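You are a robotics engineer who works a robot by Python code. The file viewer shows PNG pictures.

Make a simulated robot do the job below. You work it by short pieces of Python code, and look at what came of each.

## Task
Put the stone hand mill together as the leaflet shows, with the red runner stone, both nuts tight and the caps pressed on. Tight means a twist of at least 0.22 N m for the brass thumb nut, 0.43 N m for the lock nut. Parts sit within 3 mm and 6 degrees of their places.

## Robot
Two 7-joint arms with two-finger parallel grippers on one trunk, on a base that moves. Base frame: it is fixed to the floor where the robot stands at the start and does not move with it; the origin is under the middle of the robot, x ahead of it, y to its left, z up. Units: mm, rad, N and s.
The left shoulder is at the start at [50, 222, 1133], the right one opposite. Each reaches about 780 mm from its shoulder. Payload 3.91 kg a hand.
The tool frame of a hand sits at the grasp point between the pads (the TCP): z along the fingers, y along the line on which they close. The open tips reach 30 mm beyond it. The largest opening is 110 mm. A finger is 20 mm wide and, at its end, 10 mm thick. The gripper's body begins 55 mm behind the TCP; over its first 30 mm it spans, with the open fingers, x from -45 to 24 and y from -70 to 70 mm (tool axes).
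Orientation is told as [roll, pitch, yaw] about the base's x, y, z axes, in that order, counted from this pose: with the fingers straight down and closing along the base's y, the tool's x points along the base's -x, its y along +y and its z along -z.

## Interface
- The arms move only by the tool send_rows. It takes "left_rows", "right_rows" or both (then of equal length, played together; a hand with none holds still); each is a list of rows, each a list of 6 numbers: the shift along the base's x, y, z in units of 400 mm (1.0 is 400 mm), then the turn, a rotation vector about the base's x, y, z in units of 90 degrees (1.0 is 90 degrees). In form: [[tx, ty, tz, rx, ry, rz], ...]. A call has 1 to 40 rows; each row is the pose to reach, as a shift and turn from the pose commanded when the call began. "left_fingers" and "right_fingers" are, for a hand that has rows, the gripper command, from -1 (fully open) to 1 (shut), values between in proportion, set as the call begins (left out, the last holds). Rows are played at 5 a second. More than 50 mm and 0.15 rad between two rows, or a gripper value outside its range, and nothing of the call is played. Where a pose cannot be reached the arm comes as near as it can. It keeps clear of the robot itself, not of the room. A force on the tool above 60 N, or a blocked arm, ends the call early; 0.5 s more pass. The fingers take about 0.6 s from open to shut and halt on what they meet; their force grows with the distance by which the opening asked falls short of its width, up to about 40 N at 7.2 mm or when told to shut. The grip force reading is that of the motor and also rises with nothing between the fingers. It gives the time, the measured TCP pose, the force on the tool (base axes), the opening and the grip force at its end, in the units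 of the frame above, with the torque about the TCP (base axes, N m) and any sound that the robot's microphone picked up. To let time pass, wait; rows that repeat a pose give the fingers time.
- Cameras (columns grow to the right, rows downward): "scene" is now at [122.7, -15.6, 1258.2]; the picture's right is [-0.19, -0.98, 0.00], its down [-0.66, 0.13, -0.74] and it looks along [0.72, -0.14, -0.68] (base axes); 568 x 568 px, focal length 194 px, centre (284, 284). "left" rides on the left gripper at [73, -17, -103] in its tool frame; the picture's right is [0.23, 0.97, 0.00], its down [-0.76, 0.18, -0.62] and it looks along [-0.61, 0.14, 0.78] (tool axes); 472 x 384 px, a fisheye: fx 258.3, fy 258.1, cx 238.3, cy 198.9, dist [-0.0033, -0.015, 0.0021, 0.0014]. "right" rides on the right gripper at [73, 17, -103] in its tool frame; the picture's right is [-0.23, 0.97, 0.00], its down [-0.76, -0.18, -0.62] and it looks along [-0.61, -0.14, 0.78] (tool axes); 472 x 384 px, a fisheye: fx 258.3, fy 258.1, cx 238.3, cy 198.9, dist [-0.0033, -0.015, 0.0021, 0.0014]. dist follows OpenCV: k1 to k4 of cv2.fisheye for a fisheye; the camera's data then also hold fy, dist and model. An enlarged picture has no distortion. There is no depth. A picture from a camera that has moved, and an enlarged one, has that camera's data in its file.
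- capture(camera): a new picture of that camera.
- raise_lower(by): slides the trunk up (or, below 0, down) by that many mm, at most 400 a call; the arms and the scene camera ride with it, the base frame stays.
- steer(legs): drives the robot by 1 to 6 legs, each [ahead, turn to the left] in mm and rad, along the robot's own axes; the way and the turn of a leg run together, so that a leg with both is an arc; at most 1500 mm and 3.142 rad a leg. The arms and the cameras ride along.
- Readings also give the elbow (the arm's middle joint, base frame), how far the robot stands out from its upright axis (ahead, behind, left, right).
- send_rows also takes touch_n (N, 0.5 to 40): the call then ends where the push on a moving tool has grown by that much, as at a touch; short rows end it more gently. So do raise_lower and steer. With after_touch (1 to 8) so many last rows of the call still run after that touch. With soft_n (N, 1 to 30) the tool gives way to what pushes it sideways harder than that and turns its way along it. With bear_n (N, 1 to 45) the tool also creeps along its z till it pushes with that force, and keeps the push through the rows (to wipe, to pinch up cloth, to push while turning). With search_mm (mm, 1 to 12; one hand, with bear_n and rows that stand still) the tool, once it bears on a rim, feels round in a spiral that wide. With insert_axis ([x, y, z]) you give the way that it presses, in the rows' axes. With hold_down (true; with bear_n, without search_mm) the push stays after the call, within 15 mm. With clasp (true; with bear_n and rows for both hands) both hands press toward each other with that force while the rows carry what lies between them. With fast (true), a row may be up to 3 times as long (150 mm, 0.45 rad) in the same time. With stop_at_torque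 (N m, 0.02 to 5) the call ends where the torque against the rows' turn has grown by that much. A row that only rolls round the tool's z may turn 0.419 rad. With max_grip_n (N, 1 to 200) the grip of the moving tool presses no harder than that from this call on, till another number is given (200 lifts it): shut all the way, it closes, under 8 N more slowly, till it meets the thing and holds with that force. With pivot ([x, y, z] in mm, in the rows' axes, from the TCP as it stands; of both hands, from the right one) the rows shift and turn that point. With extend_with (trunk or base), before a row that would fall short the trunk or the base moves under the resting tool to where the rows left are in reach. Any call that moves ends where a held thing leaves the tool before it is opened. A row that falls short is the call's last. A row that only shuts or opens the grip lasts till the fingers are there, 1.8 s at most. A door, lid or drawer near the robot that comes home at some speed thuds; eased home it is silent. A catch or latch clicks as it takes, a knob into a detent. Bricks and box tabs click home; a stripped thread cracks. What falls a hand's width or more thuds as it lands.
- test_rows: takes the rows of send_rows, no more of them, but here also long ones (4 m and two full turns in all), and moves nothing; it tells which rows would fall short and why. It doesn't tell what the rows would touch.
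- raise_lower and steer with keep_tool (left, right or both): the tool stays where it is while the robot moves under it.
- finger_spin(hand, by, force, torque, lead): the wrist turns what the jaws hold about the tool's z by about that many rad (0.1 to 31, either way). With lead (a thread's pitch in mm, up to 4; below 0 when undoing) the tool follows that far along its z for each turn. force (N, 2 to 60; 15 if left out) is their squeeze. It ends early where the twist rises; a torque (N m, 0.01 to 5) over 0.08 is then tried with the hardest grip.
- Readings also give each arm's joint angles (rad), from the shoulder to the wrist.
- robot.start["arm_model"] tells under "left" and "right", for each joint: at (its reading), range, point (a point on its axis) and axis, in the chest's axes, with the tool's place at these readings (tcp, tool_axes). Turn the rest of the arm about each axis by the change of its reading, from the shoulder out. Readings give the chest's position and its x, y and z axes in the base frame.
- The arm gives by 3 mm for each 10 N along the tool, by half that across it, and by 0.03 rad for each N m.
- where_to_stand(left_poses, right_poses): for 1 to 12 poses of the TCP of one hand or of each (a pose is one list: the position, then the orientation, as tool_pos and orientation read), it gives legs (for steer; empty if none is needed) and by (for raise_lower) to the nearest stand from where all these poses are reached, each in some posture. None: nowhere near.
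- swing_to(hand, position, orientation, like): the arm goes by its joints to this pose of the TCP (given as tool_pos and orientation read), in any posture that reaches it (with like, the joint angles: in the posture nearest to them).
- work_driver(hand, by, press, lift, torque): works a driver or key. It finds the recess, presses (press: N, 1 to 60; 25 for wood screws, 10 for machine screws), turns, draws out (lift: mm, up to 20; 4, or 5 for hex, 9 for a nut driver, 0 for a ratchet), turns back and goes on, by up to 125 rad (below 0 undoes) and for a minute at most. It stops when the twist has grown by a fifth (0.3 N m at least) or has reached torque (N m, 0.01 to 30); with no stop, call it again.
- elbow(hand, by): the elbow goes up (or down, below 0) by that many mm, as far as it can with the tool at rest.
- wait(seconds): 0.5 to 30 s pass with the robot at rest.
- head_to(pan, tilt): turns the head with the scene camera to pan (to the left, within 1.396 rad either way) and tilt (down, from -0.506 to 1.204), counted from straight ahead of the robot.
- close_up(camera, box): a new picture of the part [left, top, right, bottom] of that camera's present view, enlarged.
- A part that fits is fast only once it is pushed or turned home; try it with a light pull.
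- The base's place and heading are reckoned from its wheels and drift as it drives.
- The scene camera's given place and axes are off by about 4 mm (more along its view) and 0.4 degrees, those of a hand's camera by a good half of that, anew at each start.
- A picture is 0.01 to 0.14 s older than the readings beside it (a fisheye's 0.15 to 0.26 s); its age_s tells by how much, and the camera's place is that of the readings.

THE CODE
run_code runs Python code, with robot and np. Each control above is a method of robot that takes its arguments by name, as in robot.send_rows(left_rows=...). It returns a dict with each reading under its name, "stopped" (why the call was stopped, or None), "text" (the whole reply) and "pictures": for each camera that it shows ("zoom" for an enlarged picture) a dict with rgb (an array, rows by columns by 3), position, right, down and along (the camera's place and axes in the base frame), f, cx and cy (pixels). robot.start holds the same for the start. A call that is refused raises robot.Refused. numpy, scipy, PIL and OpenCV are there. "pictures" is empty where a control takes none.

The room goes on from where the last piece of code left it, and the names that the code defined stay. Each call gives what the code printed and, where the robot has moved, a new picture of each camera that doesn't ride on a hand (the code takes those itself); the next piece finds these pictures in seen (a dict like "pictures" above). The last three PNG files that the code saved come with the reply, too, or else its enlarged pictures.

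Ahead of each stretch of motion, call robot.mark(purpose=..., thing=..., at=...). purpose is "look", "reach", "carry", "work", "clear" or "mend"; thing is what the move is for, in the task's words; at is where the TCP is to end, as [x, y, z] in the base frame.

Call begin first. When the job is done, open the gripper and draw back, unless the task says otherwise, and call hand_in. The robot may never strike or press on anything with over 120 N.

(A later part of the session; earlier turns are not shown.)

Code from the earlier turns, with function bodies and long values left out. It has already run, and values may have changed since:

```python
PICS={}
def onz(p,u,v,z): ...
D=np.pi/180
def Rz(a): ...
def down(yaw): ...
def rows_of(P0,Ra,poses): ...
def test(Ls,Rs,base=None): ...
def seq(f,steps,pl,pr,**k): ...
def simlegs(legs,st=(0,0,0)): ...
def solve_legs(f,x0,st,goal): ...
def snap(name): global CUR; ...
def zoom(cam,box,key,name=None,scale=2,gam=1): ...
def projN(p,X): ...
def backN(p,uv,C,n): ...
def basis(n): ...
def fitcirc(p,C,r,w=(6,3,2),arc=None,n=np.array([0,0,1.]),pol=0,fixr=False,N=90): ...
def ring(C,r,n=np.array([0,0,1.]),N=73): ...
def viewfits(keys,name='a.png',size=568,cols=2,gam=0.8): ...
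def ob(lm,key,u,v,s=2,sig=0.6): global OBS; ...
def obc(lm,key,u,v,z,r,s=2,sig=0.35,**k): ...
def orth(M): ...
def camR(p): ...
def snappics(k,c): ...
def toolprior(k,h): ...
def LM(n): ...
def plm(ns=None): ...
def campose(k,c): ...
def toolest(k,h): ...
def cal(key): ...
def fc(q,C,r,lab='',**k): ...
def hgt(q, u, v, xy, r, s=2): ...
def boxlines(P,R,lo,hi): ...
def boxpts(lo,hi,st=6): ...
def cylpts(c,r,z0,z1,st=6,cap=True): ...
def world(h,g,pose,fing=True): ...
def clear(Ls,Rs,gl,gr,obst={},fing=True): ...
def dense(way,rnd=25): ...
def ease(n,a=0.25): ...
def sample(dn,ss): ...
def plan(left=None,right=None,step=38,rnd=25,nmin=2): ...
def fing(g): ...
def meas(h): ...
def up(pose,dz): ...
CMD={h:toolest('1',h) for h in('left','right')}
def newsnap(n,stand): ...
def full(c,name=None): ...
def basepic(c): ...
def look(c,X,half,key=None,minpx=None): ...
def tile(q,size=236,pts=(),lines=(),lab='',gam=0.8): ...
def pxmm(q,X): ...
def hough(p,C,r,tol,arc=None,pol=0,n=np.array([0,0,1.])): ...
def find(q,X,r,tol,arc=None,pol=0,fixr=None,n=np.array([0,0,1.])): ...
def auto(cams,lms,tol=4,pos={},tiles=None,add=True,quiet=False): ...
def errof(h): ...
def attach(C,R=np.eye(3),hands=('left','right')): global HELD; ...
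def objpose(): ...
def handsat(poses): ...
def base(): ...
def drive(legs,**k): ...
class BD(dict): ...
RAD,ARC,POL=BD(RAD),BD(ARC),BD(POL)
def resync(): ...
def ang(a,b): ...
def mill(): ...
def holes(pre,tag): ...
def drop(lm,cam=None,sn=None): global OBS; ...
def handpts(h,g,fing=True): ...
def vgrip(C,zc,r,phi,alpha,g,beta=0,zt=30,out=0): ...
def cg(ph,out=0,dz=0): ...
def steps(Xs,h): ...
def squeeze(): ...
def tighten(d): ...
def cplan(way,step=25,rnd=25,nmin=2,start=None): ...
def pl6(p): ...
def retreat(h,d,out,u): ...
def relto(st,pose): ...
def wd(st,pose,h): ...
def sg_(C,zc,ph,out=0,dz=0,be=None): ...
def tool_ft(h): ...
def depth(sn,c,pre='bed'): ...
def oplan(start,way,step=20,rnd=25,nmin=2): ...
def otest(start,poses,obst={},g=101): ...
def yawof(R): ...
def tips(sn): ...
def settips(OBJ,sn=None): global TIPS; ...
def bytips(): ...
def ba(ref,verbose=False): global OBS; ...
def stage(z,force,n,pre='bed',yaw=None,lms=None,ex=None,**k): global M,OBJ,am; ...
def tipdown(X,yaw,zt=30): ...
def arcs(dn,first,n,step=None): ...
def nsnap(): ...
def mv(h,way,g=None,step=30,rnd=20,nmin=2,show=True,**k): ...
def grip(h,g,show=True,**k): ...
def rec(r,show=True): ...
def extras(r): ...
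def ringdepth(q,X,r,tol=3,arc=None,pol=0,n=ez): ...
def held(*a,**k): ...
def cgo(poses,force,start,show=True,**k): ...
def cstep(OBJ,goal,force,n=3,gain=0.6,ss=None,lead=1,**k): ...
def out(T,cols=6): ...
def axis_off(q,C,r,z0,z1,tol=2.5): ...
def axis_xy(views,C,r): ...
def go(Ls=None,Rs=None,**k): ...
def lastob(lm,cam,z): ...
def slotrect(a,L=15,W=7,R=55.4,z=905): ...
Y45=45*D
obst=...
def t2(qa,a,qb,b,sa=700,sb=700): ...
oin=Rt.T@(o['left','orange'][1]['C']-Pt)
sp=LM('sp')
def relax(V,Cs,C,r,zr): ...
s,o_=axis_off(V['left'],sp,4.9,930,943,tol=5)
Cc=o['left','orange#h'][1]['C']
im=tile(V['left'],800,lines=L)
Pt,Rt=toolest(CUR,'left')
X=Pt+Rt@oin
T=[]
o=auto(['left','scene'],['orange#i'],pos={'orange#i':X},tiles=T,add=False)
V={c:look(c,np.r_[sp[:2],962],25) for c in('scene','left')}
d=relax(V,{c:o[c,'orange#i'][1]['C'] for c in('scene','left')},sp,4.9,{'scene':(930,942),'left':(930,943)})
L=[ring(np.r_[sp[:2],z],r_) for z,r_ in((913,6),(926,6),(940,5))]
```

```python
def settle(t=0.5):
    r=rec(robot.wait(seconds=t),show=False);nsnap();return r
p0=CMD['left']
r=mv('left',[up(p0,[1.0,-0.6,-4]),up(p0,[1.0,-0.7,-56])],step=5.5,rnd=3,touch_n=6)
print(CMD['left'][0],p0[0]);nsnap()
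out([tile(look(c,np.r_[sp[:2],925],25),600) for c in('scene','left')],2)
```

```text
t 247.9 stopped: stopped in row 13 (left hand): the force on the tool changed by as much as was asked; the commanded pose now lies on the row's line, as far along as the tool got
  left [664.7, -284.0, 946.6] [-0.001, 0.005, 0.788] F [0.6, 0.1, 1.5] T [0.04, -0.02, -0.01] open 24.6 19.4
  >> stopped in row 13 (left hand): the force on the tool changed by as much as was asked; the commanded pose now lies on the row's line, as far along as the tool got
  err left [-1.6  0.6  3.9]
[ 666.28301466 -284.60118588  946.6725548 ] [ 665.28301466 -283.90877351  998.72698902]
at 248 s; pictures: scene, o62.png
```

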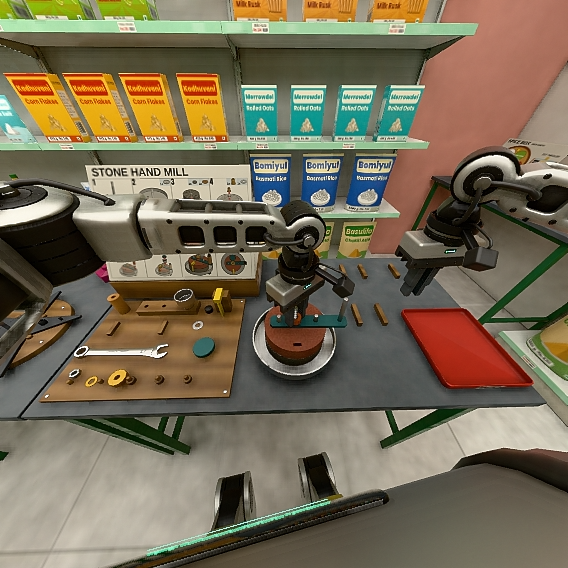

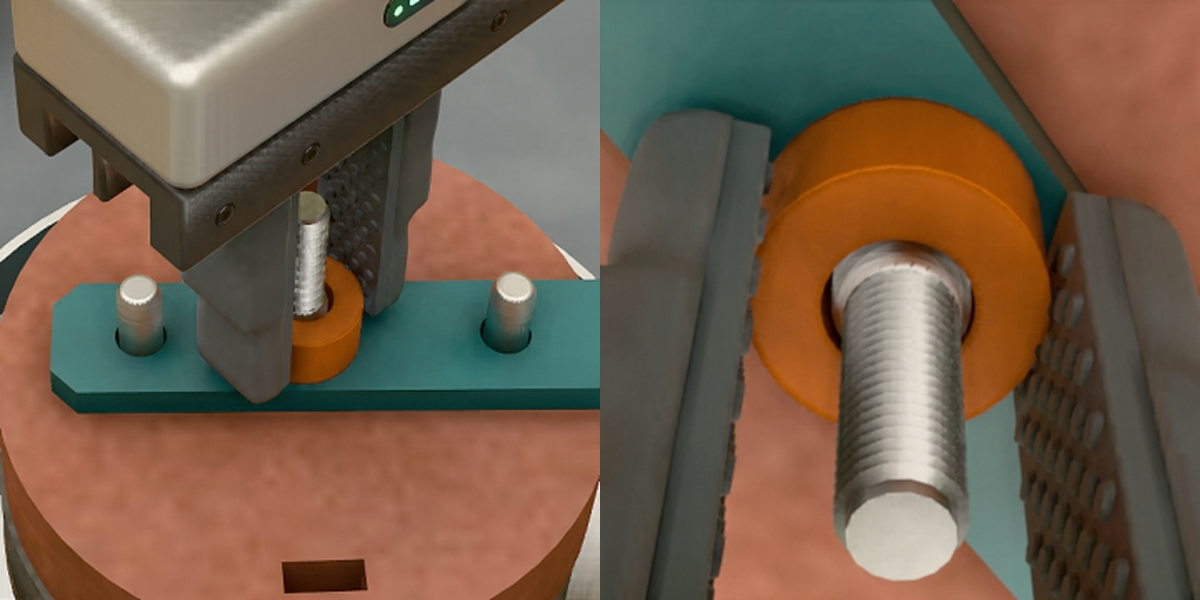

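```python
qs2=look('scene',[752,-80,865],45,key='swS2');qh=look('scene',[752,0,860],50,key='hopS2')
out([tile(qs2,900),tile(qh,900)],2)
print([k for k in PICS if 'sw' in k.lower() or 'leaf' in k.lower() or 'step' in k.lower()][:30])
```

```text
['s1_leaf', 's1_leafedge', 'c_s1_leafedge', 'swL1', 'c_swL1', 'swS1', 'c_swS1', 'swS2', 'c_swS2']
at 248 s; pictures: o63.png
```

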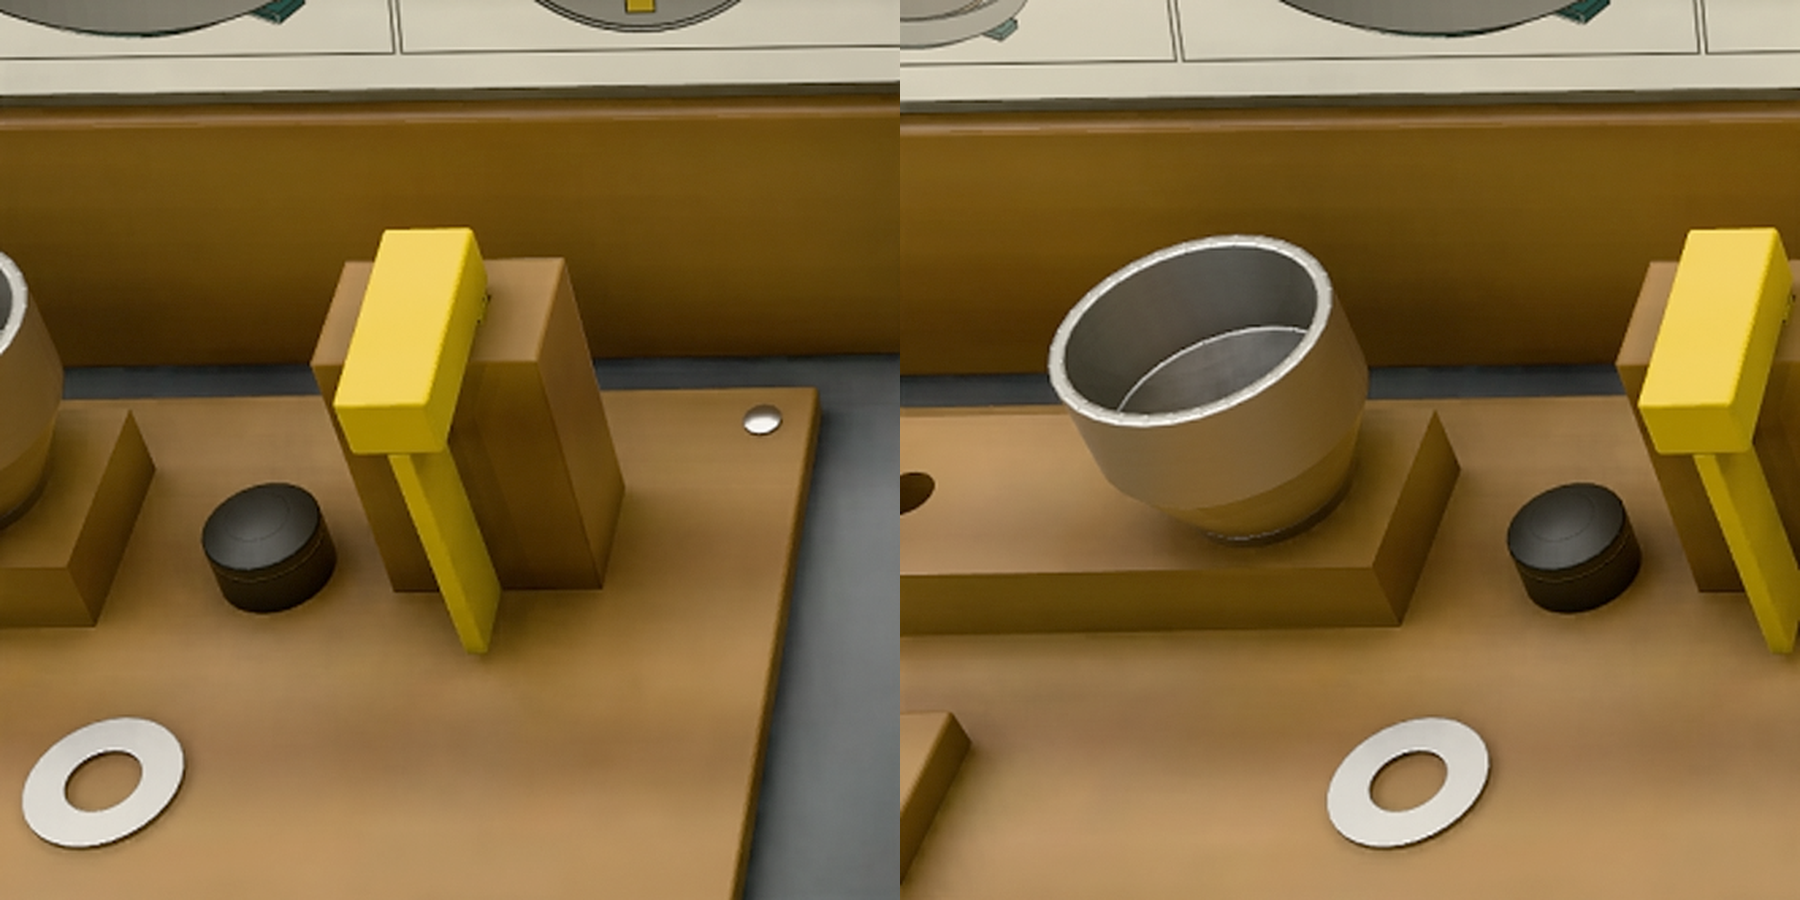

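```python
def oz(q,u,v,z,s=900): k=q['rgb'].shape[1]/s;return onz(q,u*k,v*k,z)
q=cal('swS2')
bb=[oz(q,*p,827.3) for p in((393,591),(602,588),(625,488))];print('block bottom',np.round(bb,1))
for z in(886,888,890): print(z,np.round([oz(q,*p,z) for p in((313,365),(538,361),(564,258),(347,262))],1).tolist())
for z in(898,900,902): print('head top',z,np.round([oz(q,*p,z) for p in((335,406),(429,404),(472,228),(385,229))],1).tolist())
for z in(888,890): print('head bot',z,np.round([oz(q,*p,z) for p in((355,453),(446,452),(487,275),(389,455),(409,455))],1).tolist())
for z in(829,831,833): print('blade bot',z,np.round([oz(q,*p,z) for p in((468,654),(487,654),(500,595))],1).tolist())
```

```text
block bottom [[ 746.6  -61.4  827.3]
 [ 749.4 -101.5  827.3]
 [ 774.8  -99.7  827.3]]
886 [[750.9, -59.3, 886.0], [754.0, -99.6, 886.0], [780.5, -97.3, 886.0], [777.3, -57.0, 886.0]]
888 [[749.1, -60.4, 888.0], [752.2, -100.5, 888.0], [778.5, -98.2, 888.0], [775.3, -58.2, 888.0]]
890 [[747.2, -61.5, 890.0], [750.3, -101.4, 890.0], [776.5, -99.2, 890.0], [773.4, -59.3, 890.0]]
head top 898 [[730.5, -72.9, 898.0], [731.8, -89.0, 898.0], [775.4, -83.9, 898.0], [774.3, -68.0, 898.0]]
head top 900 [[728.7, -74.0, 900.0], [730.0, -90.0, 900.0], [773.4, -84.9, 900.0], [772.3, -69.2, 900.0]]
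head top 902 [[727.0, -75.1, 902.0], [728.2, -91.0, 902.0], [771.4, -86.0, 902.0], [770.3, -70.3, 902.0]]
head bot 888 [[728.7, -74.6, 888.0], [729.8, -90.3, 888.0], [773.3, -85.2, 888.0], [728.6, -80.6, 888.0], [728.7, -84.1, 888.0]]
head bot 890 [[727.0, -75.6, 890.0], [728.0, -91.3, 890.0], [771.4, -86.2, 890.0], [726.8, -81.6, 890.0], [727.0, -85.1, 890.0]]
blade bot 829 [[731.1, -81.0, 829.0], [731.3, -84.6, 829.0], [745.4, -83.1, 829.0]]
blade bot 831 [[729.6, -81.8, 831.0], [729.8, -85.4, 831.0], [743.8, -83.9, 831.0]]
blade bot 833 [[728.1, -82.7, 833.0], [728.3, -86.3, 833.0], [742.2, -84.8, 833.0]]
at 248 s; pictures: none, as the robot has not moved
```

```python
def rbox(c,a,lo,hi,st=3): return (boxpts(lo,hi,st)@Rz(a).T)+np.r_[c[:2],0]
obst['sweep']=np.vstack([rbox([727.6,-83],6.4*D,[-1,-9,889],[45,9,903]),rbox([727.6,-83],6.4*D,[-1,-3,830],[15,3,889]),rbox([748,-81.5],4.3*D,[-1,-21,827],[27,21,891])])
print(oz(cal('hopS2'),1567-900,528,841),oz(cal('hopS2'),1190-900,330,889),oz(cal('hopS2'),1400-900,625,827.3),oz(cal('hopS2'),1460-900,468,827.3))
obst['cap']=cylpts([750,-38,0],11,827,843,3);obst['hop']=np.vstack([cylpts([755,21,0],24,850,892,3),rbox([737,-8],4.3*D,[0,0,827],[45,170,847],4)])
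W=LM('wash2');p0=CMD['left']
for y in(20,30,45):print(y,clear([tipdown(np.r_[W[:2],827.5],y*D),tipdown(np.r_[W[:2],860],y*D)],None,38,12,obst))
```

```text
[749.61200532 -38.34884908 841.        ] [752.6386981   19.31945362 889.        ] [735.45991755  -7.12963585 827.3       ] [775.11857519  -4.05457339 827.3       ]
20 {'hands': (381.4, 1), 'L-sp': (193.8, 0), 'L-post': (294.7, 0), 'L-leaf': (58.8, 0), 'L-hop': (20.5, 0), 'L-sweep': (9.5, 0), 'L-lid': (43.8, 0), 'L-cap': (21.3, 0)}
30 {'hands': (371.4, 1), 'L-sp': (179.3, 0), 'L-post': (280.6, 0), 'L-leaf': (52.9, 0), 'L-hop': (20.5, 0), 'L-sweep': (9.7, 0), 'L-lid': (47.3, 0), 'L-cap': (16.7, 0)}
45 {'hands': (354.7, 1), 'L-sp': (163.0, 0), 'L-post': (264.4, 0), 'L-leaf': (47.7, 0), 'L-hop': (20.5, 0), 'L-sweep': (9.7, 0), 'L-lid': (43.9, 0), 'L-cap': (10.3, 0)}
at 248 s; pictures: none, as the robot has not moved
```

```python
robot.mark(purpose='clear',thing='orange spacer',at=[666,-284,1000])
r=grip('left',38)
Y30=30*D
way=[up(p0,58),(np.array([678,-150,1000.]),down(36*D)),(np.r_[W[0]-3,W[1]-8,945],down(Y30)),tipdown([W[0],W[1],848],Y30)]
Ls,_=plan(left=way,step=28,rnd=25);c_=clear(Ls,None,38,12,obst);print(len(Ls),test(Ls,None,CMD),c_)
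if min(v[0] for v in c_.values())>9:
    robot.mark(purpose='reach',thing='steel washer',at=[W[0],W[1],858])
    r=go(Ls,None);settle()
    T=[];o=auto(['scene','left'],['wash2','lid'],tiles=T);auto(['scene'],['sp'],tiles=T)
    RAD['orange#s']=13;auto(['scene'],['orange#s'],pos={'orange#s':np.r_[sp[:2],927]},tiles=T,add=False)
    ba('60');print(errof('left'),LM('wash2'));out(T,6);full('left','l.png')
```

```text
t 248.5 stopped: None
  left [664.8, -284.5, 946.5] [-0.001, 0.007, 0.788] F [0.0, 0.5, -0.7] T [0.02, 0.01, 0.01] open 37.8 0.1
  err left [-1.5  0.1 -0.2]
18 every row is in reach {'hands': (99.7, 0), 'L-sp': (11.9, 0), 'L-post': (47.0, 0), 'L-leaf': (64.3, 17), 'L-hop': (32.6, 17), 'L-sweep': (20.3, 14), 'L-lid': (47.7, 17), 'L-cap': (17.6, 17)}
t 252.5 stopped: None
  left [698.9, -21.2, 878.1] [-0.001, 0.009, 0.533] F [0.3, 0.5, 0.0] T [-0.01, -0.01, 0.0] open 37.8 0.1
  err left [-0.7  1.6  0.1]
  scene wash2 off [ 0.1 -0.2] d 27.9 med 0.13 
  scene lid off [-0.6 -1.1] d 49.7 med 0.14 
  left wash2 off [0.6 0.6] d 28.0 med 0.13 
  left lid off [-0.2  0.2] d 48.9 med 0.34 
  scene sp off [ 0.  -0.2] d 8.0 med 0.12 
  scene orange#s off [-0.3 -0.8] d 26.0 med 0.1 
  dropped [('lid', 'l72_1758', 4.2), ('lid', 's77_1818', 7.9)]
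[-0.61729302  0.70405816 -0.0495725 ] [699.65284758 -22.78713891 828.59906015]
at 253 s; pictures: scene, o64.png, l.png
```

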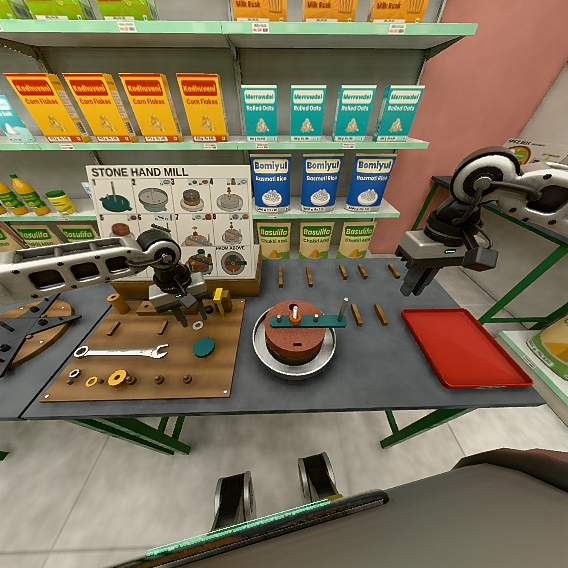

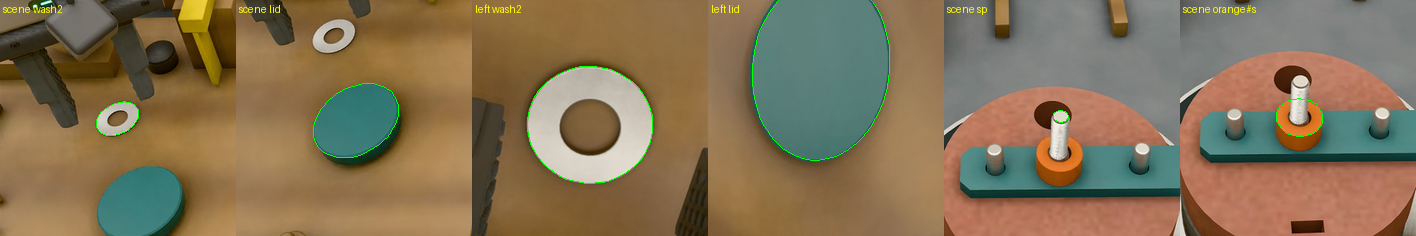

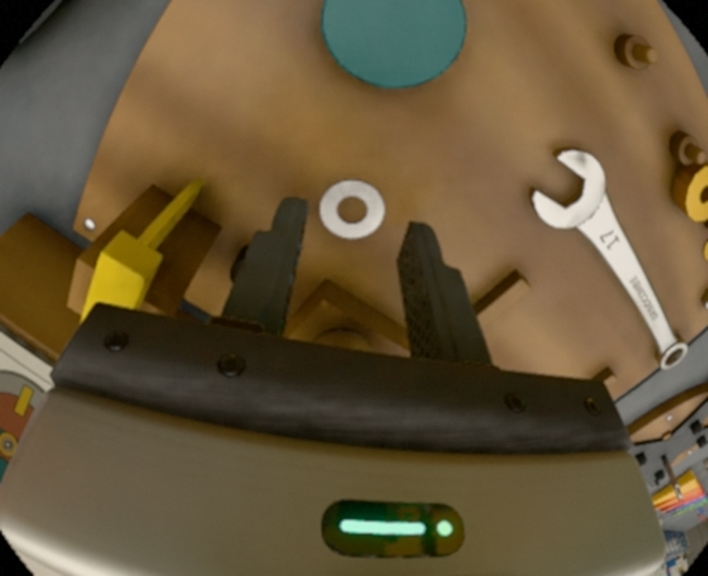

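```python
qsw=look('left',[735,-82,875],45,key='swL2')
e=errof('left');W=LM('wash2')
r=mv('left',[tipdown(np.r_[W[:2],840]-e,Y30),tipdown(np.r_[W[:2],824.5]-e,Y30)],step=3.5,rnd=3,touch_n=3)
print(CMD['left'][0])
out([tile(qsw,700)])
```

```text
t 255.4 stopped: stopped in row 9 (left hand): the force on the tool changed by as much as was asked; the commanded pose now lies on the row's line, as far along as the tool got
  left [700.1, -23.2, 857.9] [-0.001, 0.009, 0.533] F [-0.4, -0.6, 0.7] T [-0.01, -0.01, 0.01] open 37.8 0.0
  >> stopped in row 9 (left hand): the force on the tool changed by as much as was asked; the commanded pose now lies on the row's line, as far along as the tool got
  err left [-0.2  0.3  3.4]
[700.2701406  -23.49119706 857.93364939]
at 255 s; pictures: scene, o65.png
```

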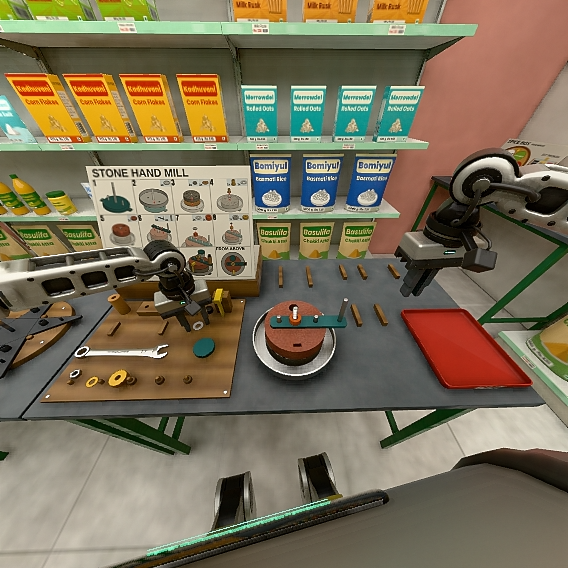

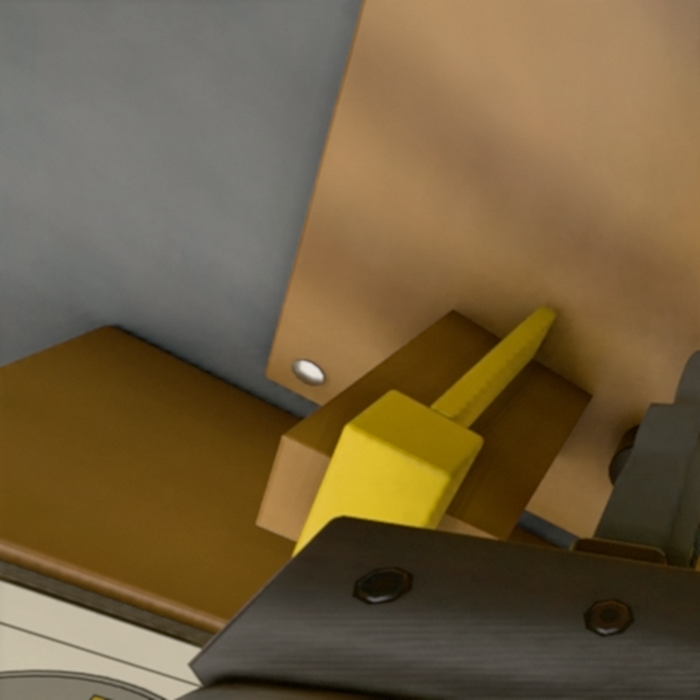

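```python
r=go([up(CMD['left'],-0.3)],None,gl=0,max_grip_n=20)
settle()
T=[];o=auto(['left','scene'],['wash2'],tiles=T,add=False)
out([tile(look(c,W,22),600) for c in('scene','left')],2)
```

```text
t 256.5 stopped: None
  left [700.1, -23.0, 857.9] [0.001, 0.011, 0.525] F [-0.4, 0.2, 0.1] T [0.0, 0.02, -0.03] open 26.2 19.3
  err left [-0.2  0.5  0.3]
  left wash2 off [-0.4 -1. ] d 27.9 med 0.22 
  scene wash2 off [-1.  -0.9] d 28.0 med 0.13
at 257 s; pictures: scene, o66.png
```

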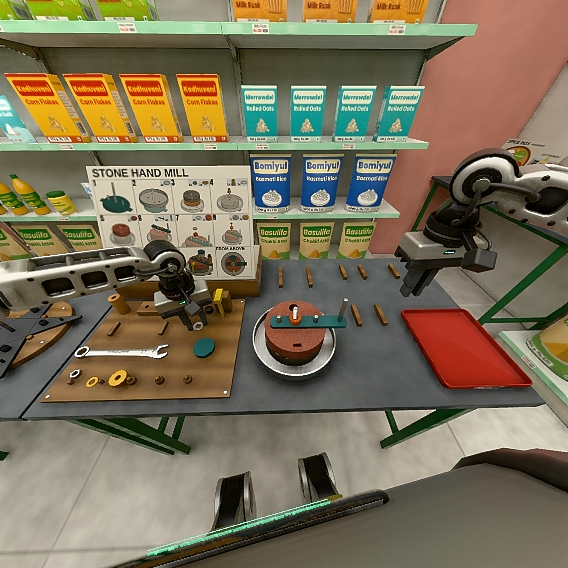

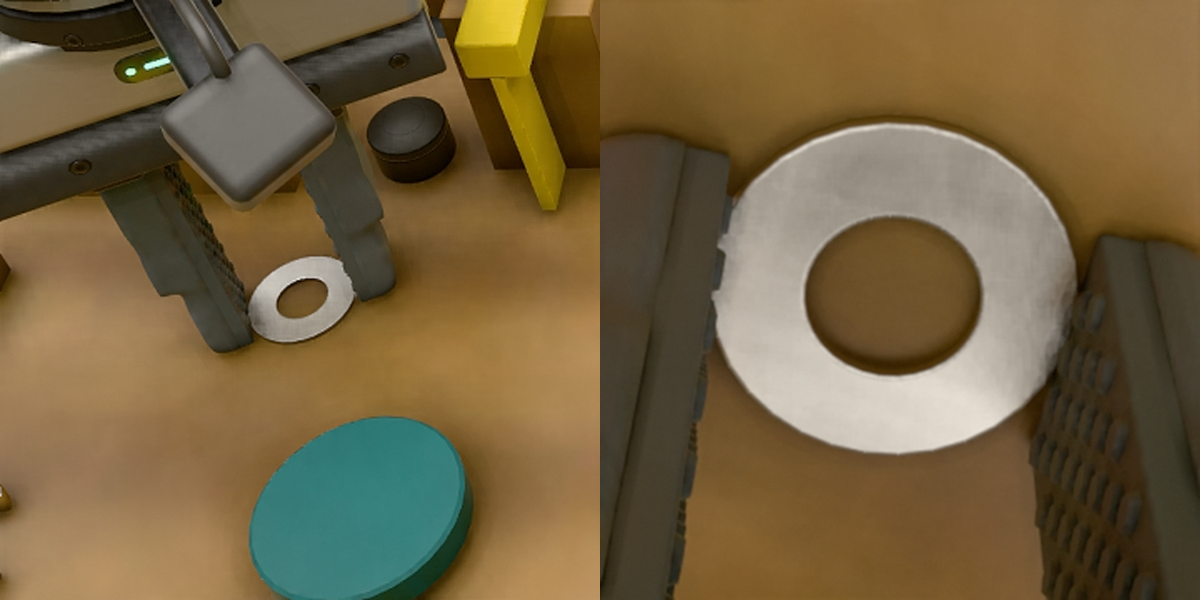

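```python
Pt,Rt=toolest(CUR,'left');win=Rt.T@(o['left','wash2'][1]['C']-Pt);print(win)
sp=LM('sp');p0=CMD['left']
robot.mark(purpose='carry',thing='steel washer',at=[sp[0],sp[1],958])
tg=(np.r_[sp[0]+0.8,sp[1]-0.6,965]-down(Y45)@win,down(Y45))
way=[up(p0,[-3,0,88]),(np.array([678,-150,1002.]),down(38*D)),(np.r_[sp[0],sp[1]+14,1004.],down(Y45)),tg]
Ls,_=plan(left=way,step=26,rnd=22);print(len(Ls),test(Ls,None,CMD),clear(Ls,None,27,12,obst),tg[0])
r=go(Ls,None);settle()
Pt,Rt=toolest(CUR,'left');X=Pt+Rt@win;RAD['wash2#h']=13.9
T=[];o=auto(['left','scene'],['wash2#h'],pos={'wash2#h':X},tiles=T,add=False)
V={c:look(c,np.r_[sp[:2],955],25) for c in('scene','left')}
L=[ring(np.r_[sp[:2],z],r_) for z,r_ in((927,13),(940,5),(957.5,4))]
out(T);out([tile(V[c],700,lines=L) for c in V],2)
d=relax(V,{c:o[c,'wash2#h'][1]['C'] for c in('scene','left')},sp,4.9,{'scene':(932,945),'left':(932,945)});print(d,X-sp)
```

```text
[ 0.8570628   0.11135591 29.45637577]
18 every row is in reach {'hands': (100.2, 17), 'L-sp': (9.2, 17), 'L-post': (68.3, 17), 'L-leaf': (54.9, 0), 'L-hop': (25.7, 0), 'L-sweep': (14.8, 0), 'L-lid': (46.3, 1), 'L-cap': (18.5, 0)} [ 667.1423716  -283.68536447  994.45637577]
t 261.1 stopped: None
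  left [666.6, -281.8, 995.3] [0.004, 0.006, 0.787] F [-0.1, -0.2, 0.1] T [0.02, -0.03, 0.01] open 26.1 19.5
  err left [-0.5  1.9  0.8]
  left wash2#h off [-0.3 -0.8] d 28.0 med 0.37 
  scene wash2#h off [-0.1 -2.1] d 28.0 med 0.26 
scene axis -0.25 part -0.92 [ 0.04  1.   -0.  ]
left axis 1.0 part 0.41 [-0.85  0.53  0.  ]
[ 0.27722629 -0.67873958] [0.05026827 1.14229077 8.39647087]
at 262 s; pictures: scene, o67.png, o68.png
```

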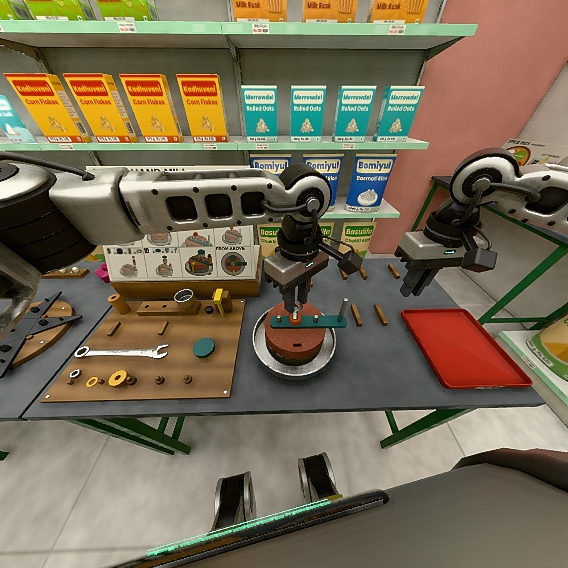

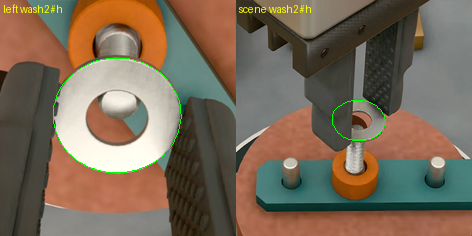

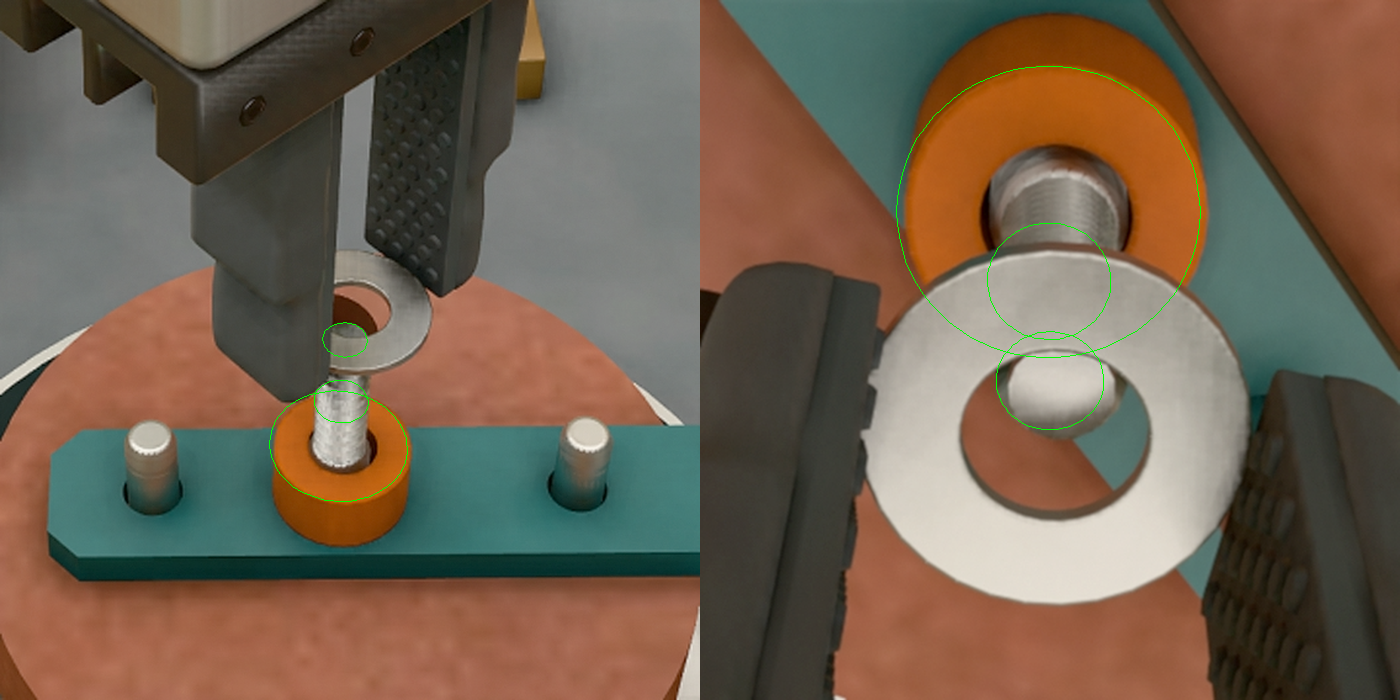

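```python
p0=CMD['left']
r=mv('left',[up(p0,[-0.2,0.6,-3]),up(p0,[-0.2,0.4,-39.5])],step=5,rnd=2,touch_n=3)
print(CMD['left'][0],p0[0]);nsnap()
out([tile(look(c,np.r_[sp[:2],932],25),600) for c in('scene','left')],2)
```

```text
t 264.2 stopped: stopped in row 10 (left hand): the force on the tool changed by as much as was asked; the commanded pose now lies on the row's line, as far along as the tool got
  left [667.2, -282.0, 956.5] [0.004, 0.006, 0.787] F [0.2, -0.1, 0.0] T [0.01, 0.0, -0.03] open 26.2 19.5
  >> stopped in row 10 (left hand): the force on the tool changed by as much as was asked; the commanded pose now lies on the row's line, as far along as the tool got
  err left [0.3 1.3 1.5]
[ 666.9423716  -283.27686657  956.50724309] [ 667.1423716  -283.68536447  994.45637577]
at 264 s; pictures: scene, o69.png
```

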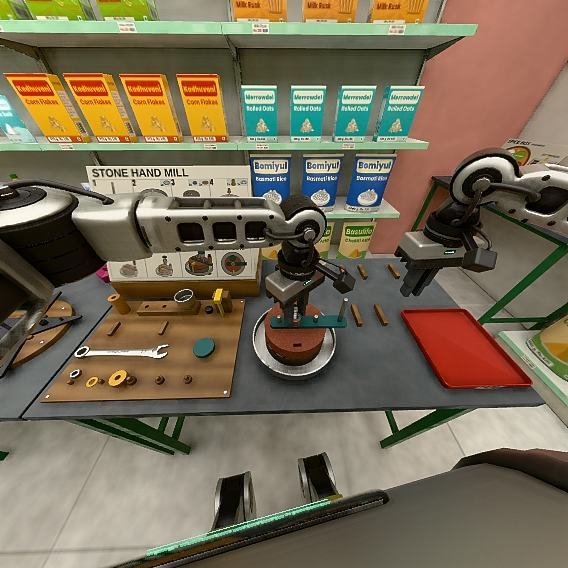

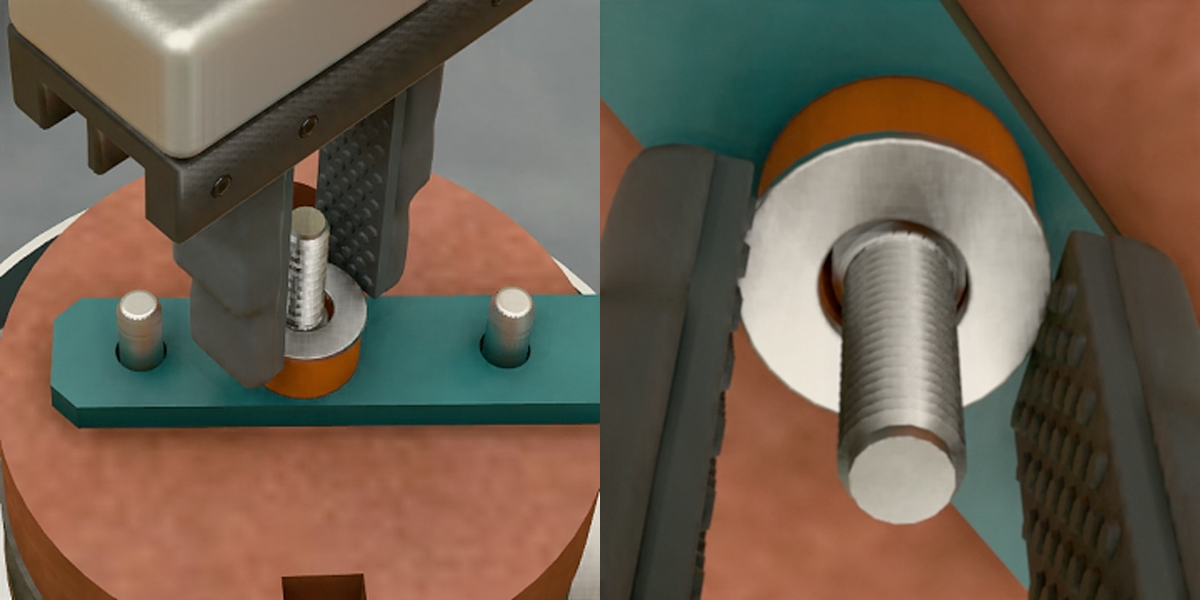

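```python
q1=look('scene',[550,85,838],32,key='thS1');q2=look('scene',[552,175,835],40,key='nutS1')
out([tile(q1,900),tile(q2,900)],2)
```

```text
at 264 s; pictures: o70.png
```

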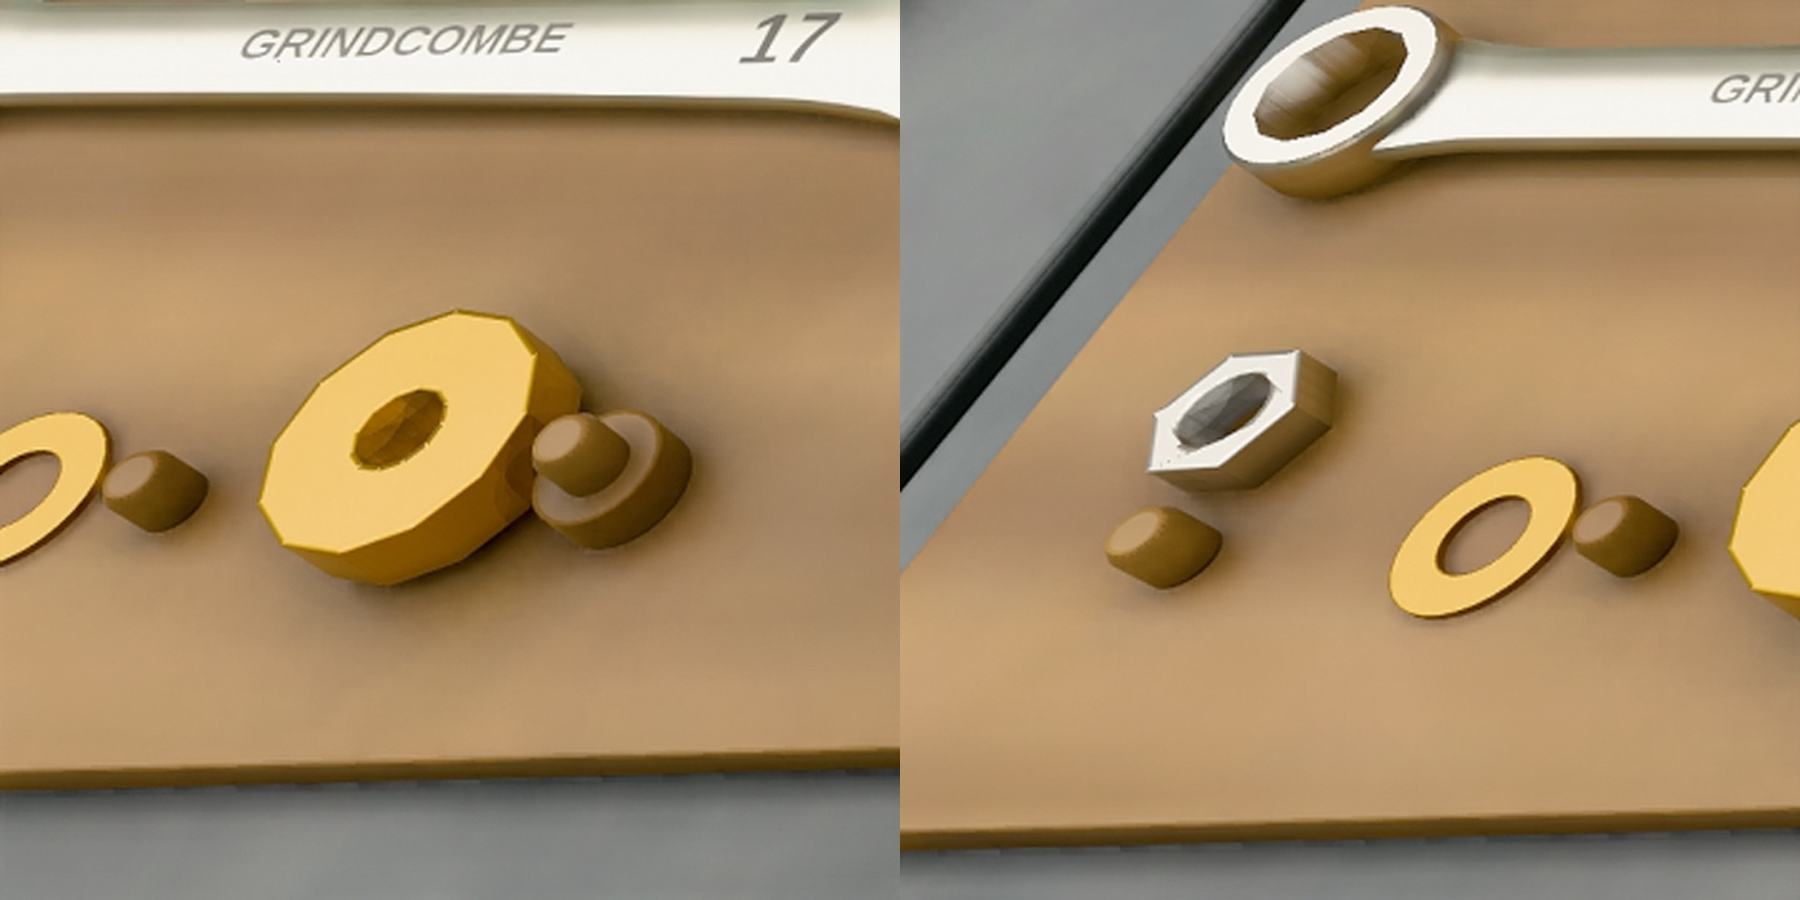

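```python
q=cal('thS1');zt=LM('thumb')[2]
P=np.array([oz(q,*p,zt) for p in((457,310),(513,319),(536,354),(528,412),(398,541),(330,554),(282,544),(260,503),(274,444),(321,384),(389,331))]);c=LM('thumb')
print(c,P.mean(0));print(np.round(np.linalg.norm((P-c)[:,:2],axis=1),1),np.round(np.degrees(np.arctan2((P-c)[:,1],(P-c)[:,0]))%30,1))
for z in(827.3,830,832): print(z,oz(q,386,586,z).round(1),oz(q,330,554,zt).round(1))
print('peg',oz(q,613,485,827.3).round(1),oz(q,596,470,833).round(1),oz(q,562,440,843).round(1),'small',oz(q,166,497,827.3).round(1),oz(q,134,478,836).round(1))
q=cal('nutS1');zn=LM('nut')[2]
P=np.array([oz(q,p[0]-900,p[1],zn) for p in((1231,354),(1300,350),(1294,404),(1221,469),(1148,471),(1156,413))]);c=P.mean(0);print(c,LM('nut'))
print(np.round(np.linalg.norm((P-c)[:,:2],axis=1),1),np.round(np.degrees(np.arctan2((P-c)[:,1],(P-c)[:,0]))%60,1))
print('nut bottom',[oz(q,1338-900,374,z).round(1) for z in(826,827.3,829)],P[1].round(1))
print('peg',oz(q,1178-900,553,827.3).round(1),oz(q,1135-900,533,836).round(1))
```

```text
[550.42429741  90.66447456 842.15047881] [550.99175588  92.15360706 842.15047881]
[17.1 17.1 17.  17.1 17.6 16.7 16.7 16.4 16.5 16.5 17.3] [10.2  9.4 11.7 11.1  5.   6.5 10.2 10.2  9.9 10.3  9.2]
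827.3 [534.8  90.4 827.3] [533.8  88.8 842.2]
830 [534.   88.2 830. ] [533.8  88.8 842.2]
832 [533.4  86.5 832. ] [533.8  88.8 842.2]
peg [549.7  66.8 827.3] [549.7  66.2 833. ] [549.9  65.8 843. ] small [544.7 130.5 827.3] [544.2 129.  836. ]
[556.85256457 197.17620178 835.27350033] [556.64914836 197.40277028 835.27350033]
[ 9.9  9.7  9.5 10.4  9.7  9.8] [37.7 37.5 37.9 38.7 37.  35.9]
nut bottom [array([566.2, 194.7, 826. ]), array([565.7, 193.3, 827.3]), array([565. , 191.5, 829. ])] [565.8 193.5 835.3]
peg [539.8 195.4 827.3] [539.4 194.6 836. ]
at 264 s; pictures: none, as the robot has not moved
```

```python
robot.mark(purpose='clear',thing='steel washer',at=[667,-283,1000])
r=grip('left',43)
Y85=85*D;TH=LM('thumb');p0=CMD['left']
obst['pegT']=np.vstack([cylpts([549.7,66.5,0],9,827,833,2),cylpts([549.7,66,0],5,833,844,2)]);obst['pegB']=cylpts([544.5,130,0],5,827,837,2);obst['pegN']=cylpts([539.6,195,0],5,827,837,2)
way=[up(p0,48),(np.array([630,-150,1000.]),down(58*D)),(np.r_[TH[0]+4,TH[1]-15,925],down(Y85)),tipdown([TH[0],TH[1],858],Y85)]
Ls,_=plan(left=way,step=28,rnd=25);c_=clear(Ls,None,43,12,obst);print(len(Ls),test(Ls,None,CMD),c_)
if min(v[0] for v in c_.values())>9:
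    robot.mark(purpose='reach',thing='brass thumb nut',at=[TH[0],TH[1],863])
    r=go(Ls,None);settle()
    T=[];o=auto(['scene','left'],['thumb','bwash','nut'],tiles=T);auto(['scene'],['sp'],tiles=T)
    RAD['wash2#s']=13.9;auto(['scene'],['wash2#s'],pos={'wash2#s':np.r_[sp[:2],928.7]},tiles=T,add=False)
    ba('60');print(errof('left'),LM('thumb'));out(T,8);full('left','l.png')
```

```text
t 264.8 stopped: None
  left [667.2, -281.9, 956.5] [0.004, 0.006, 0.787] F [-0.5, 0.0, -0.8] T [-0.03, 0.02, 0.03] open 43.4 0.1
  err left [ 0.3  1.4 -0. ]
24 every row is in reach {'hands': (100.7, 1), 'L-sp': (14.9, 0), 'L-post': (53.1, 0), 'L-leaf': (173.2, 7), 'L-hop': (122.2, 15), 'L-sweep': (96.8, 11), 'L-lid': (84.1, 16), 'L-cap': (144.7, 14), 'L-pegT': (24.3, 23), 'L-pegB': (33.6, 23), 'L-pegN': (90.5, 23)}
t 269.9 stopped: None
  left [550.3, 92.5, 887.4] [-0.001, 0.005, 1.485] F [1.2, 0.0, 0.5] T [-0.01, -0.03, 0.03] open 43.4 0.0
  err left [-0.1  1.8 -0.6]
  scene thumb off [ 0.2 -0.2] d 10.9 med 0.25 
  scene bwash off [-0.3  0.1] d 22.5 med 0.53 
  scene nut off [3.9 8. ] d 10.2 med 0.5 
  left thumb off [-0.6  0.4] d 10.8 med 0.4 
  left bwash off [-0.4  0.4] d 21.8 med 0.19 
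  left nut off [ 3.3 -3.6] d 10.0 med 0.87 REJ
  scene sp off [-0.  -0.2] d 8.0 med 0.14 
  scene wash2#s off [-0.2 -0.7] d 27.8 med 0.08 
  dropped [('nut', 's81_1874', 73.9)]
  dropped [('thumb', 's81_1870', 4.2)]
[-0.08281466  0.24038011 -0.00679277] [550.33045074  90.68858179 842.18909202]
at 270 s; pictures: scene, o71.png, l.png
```

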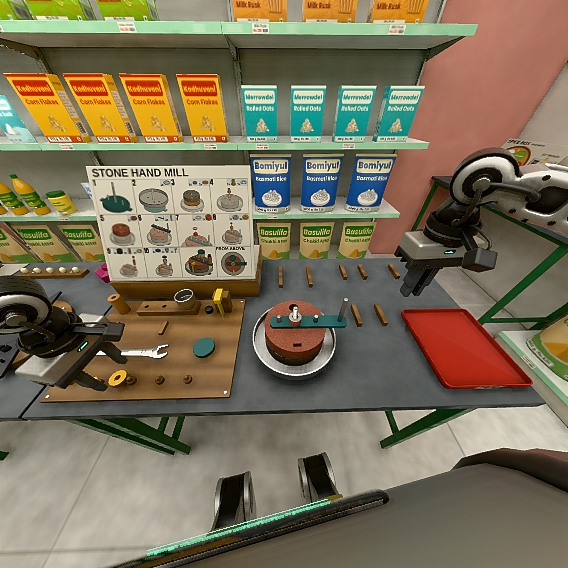

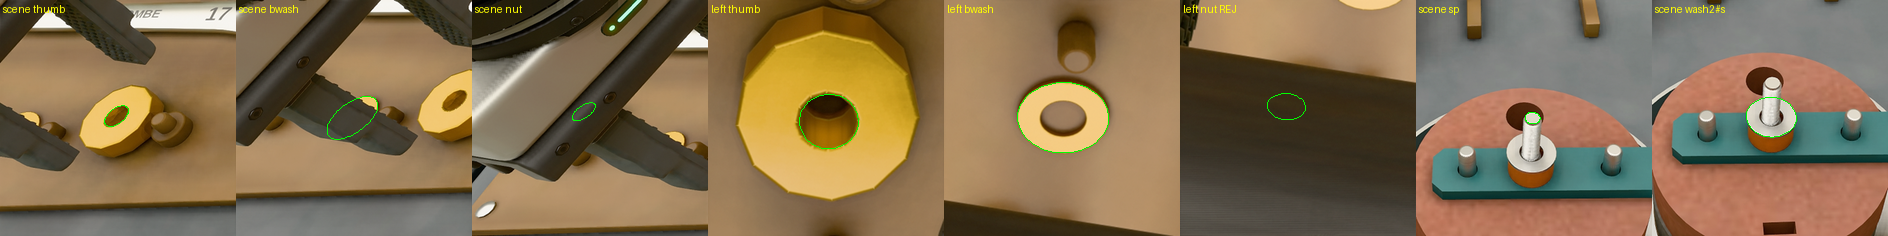

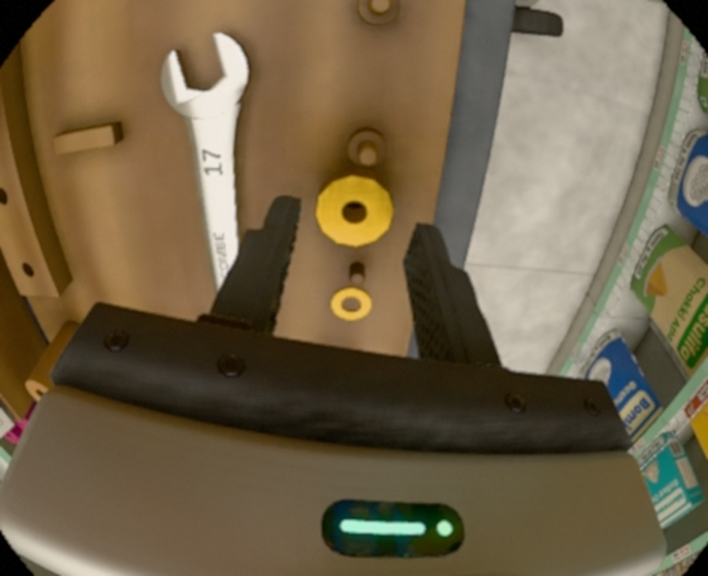

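```python
drop('bwash','scene',CUR)
e=errof('left');TH=LM('thumb')
r=mv('left',[tipdown(np.r_[TH[:2],832.3]-e,Y85)],step=8,touch_n=8)
if not r['stopped']: r=grip('left',0,max_grip_n=25)
settle()
RAD['thumb']=5.3
T=[];o=auto(['left'],['thumb'],tiles=T,add=False)
Pt,Rt=toolest(CUR,'left');tin=Rt.T@(o['left','thumb'][1]['C']-Pt);print(tin)
out([tile(look(c,TH,26),600) for c in('scene','left')],2)
```

```text
t 271.9 stopped: None
  left [550.1, 91.5, 862.4] [-0.001, 0.005, 1.485] F [-0.2, -0.2, -0.4] T [-0.02, 0.01, 0.02] open 43.4 0.1
  err left [-0.3  1.1  0.1]
t 272.9 stopped: None
  left [550.6, 91.8, 862.4] [-0.001, 0.005, 1.485] F [-0.3, 0.6, -0.1] T [-0.01, 0.02, 0.02] open 32.4 23.6
  err left [0.2 1.4 0.1]
  left thumb off [-0.4  1.4] d 11.1 med 1.12 REJ
Traceback (most recent call last):
  File "code141", line 8, in <module>
    Pt,Rt=toolest(CUR,'left');tin=Rt.T@(o['left','thumb'][1]['C']-Pt);print(tin)
                                        ~^^^^^^^^^^^^^^^^
KeyError: ('left', 'thumb')
at 273 s; pictures: scene, 1241_zoom.png
```

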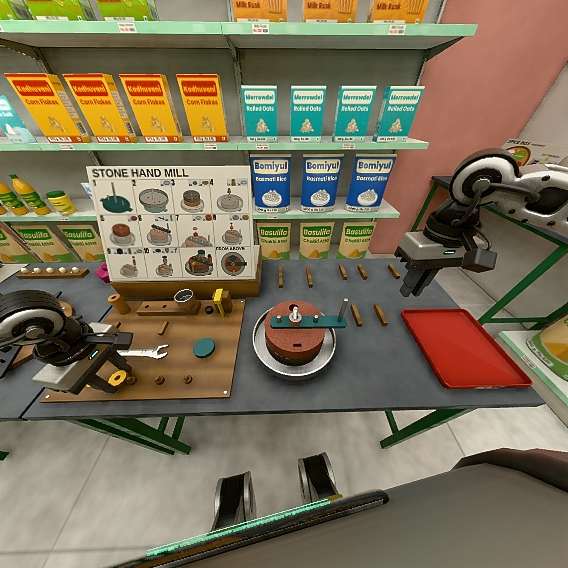

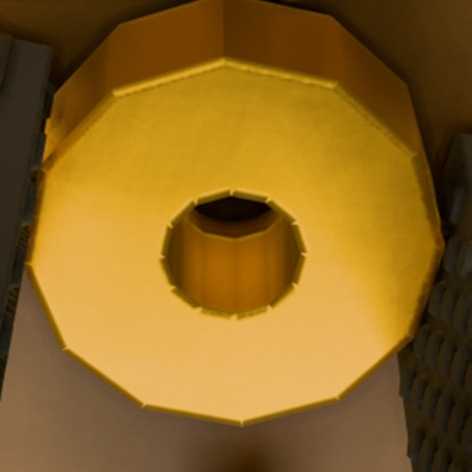

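```python
key=[k for k in PICS if k.startswith('l'+CUR+'_')][-1];q=cal(key)
crn=[(224,58),(335,83),(414,155),(444,250),(412,340),(338,400),(242,425),(143,406),(65,349),(27,263),(45,168),(113,92)]
P=np.array([onz(q,*p,TH[2]) for p in crn]);c=P.mean(0);print(c,np.linalg.norm(P-c,axis=1).round(1))
Pt,Rt=toolest(CUR,'left');tin=Rt.T@(c-Pt);print(tin);tcr=(P-Pt)@Rt
sp=LM('sp');p0=CMD['left']
robot.mark(purpose='carry',thing='brass thumb nut',at=[sp[0],sp[1],990])
tg=(np.r_[sp[0]+0.6,sp[1]-0.3,980]-down(Y45)@tin,down(Y45))
way=[up(p0,50),(np.array([610,-80,1000.]),down(64*D)),(np.r_[sp[0]-5,sp[1]+14,1012.],down(Y45)),tg]
Ls,_=plan(left=way,step=28,rnd=22);print(len(Ls),test(Ls,None,CMD),clear(Ls,None,33,12,obst),tg[0])
r=go(Ls,None);settle()
V={c:look(c,np.r_[sp[:2],962],27) for c in('scene','left')}
Pt,Rt=toolest(CUR,'left');Pc=Pt+tcr@Rt.T
L=[ring(np.r_[sp[:2],z],r_) for z,r_ in((928.7,13.9),(940,5))]+[np.vstack([Pc,Pc[:1]])]
out([tile(V[c],900,lines=L) for c in V],2)
```

```text
[550.13316197  91.98792397 842.18909202] [17.1 16.9 16.7 17.  17.1 16.9 17.  16.8 16.8 16.8 16.7 17. ]
[-0.82352107  0.17749599 20.42558997]
23 every row is in reach {'hands': (99.9, 22), 'L-sp': (15.8, 22), 'L-post': (65.9, 22), 'L-leaf': (180.5, 16), 'L-hop': (127.7, 8), 'L-sweep': (109.0, 12), 'L-lid': (91.9, 7), 'L-cap': (156.0, 9), 'L-pegT': (12.2, 0), 'L-pegB': (24.8, 0), 'L-pegN': (88.3, 0)} [ 665.77059467 -284.62857444 1000.42558997]
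t 278.3 stopped: None
  left [666.0, -283.2, 1002.1] [0.003, 0.004, 0.794] F [0.0, 0.3, 0.2] T [-0.01, 0.0, 0.02] open 32.4 23.7
  err left [0.2 1.4 1.7]
at 279 s; pictures: scene, o72.png
```

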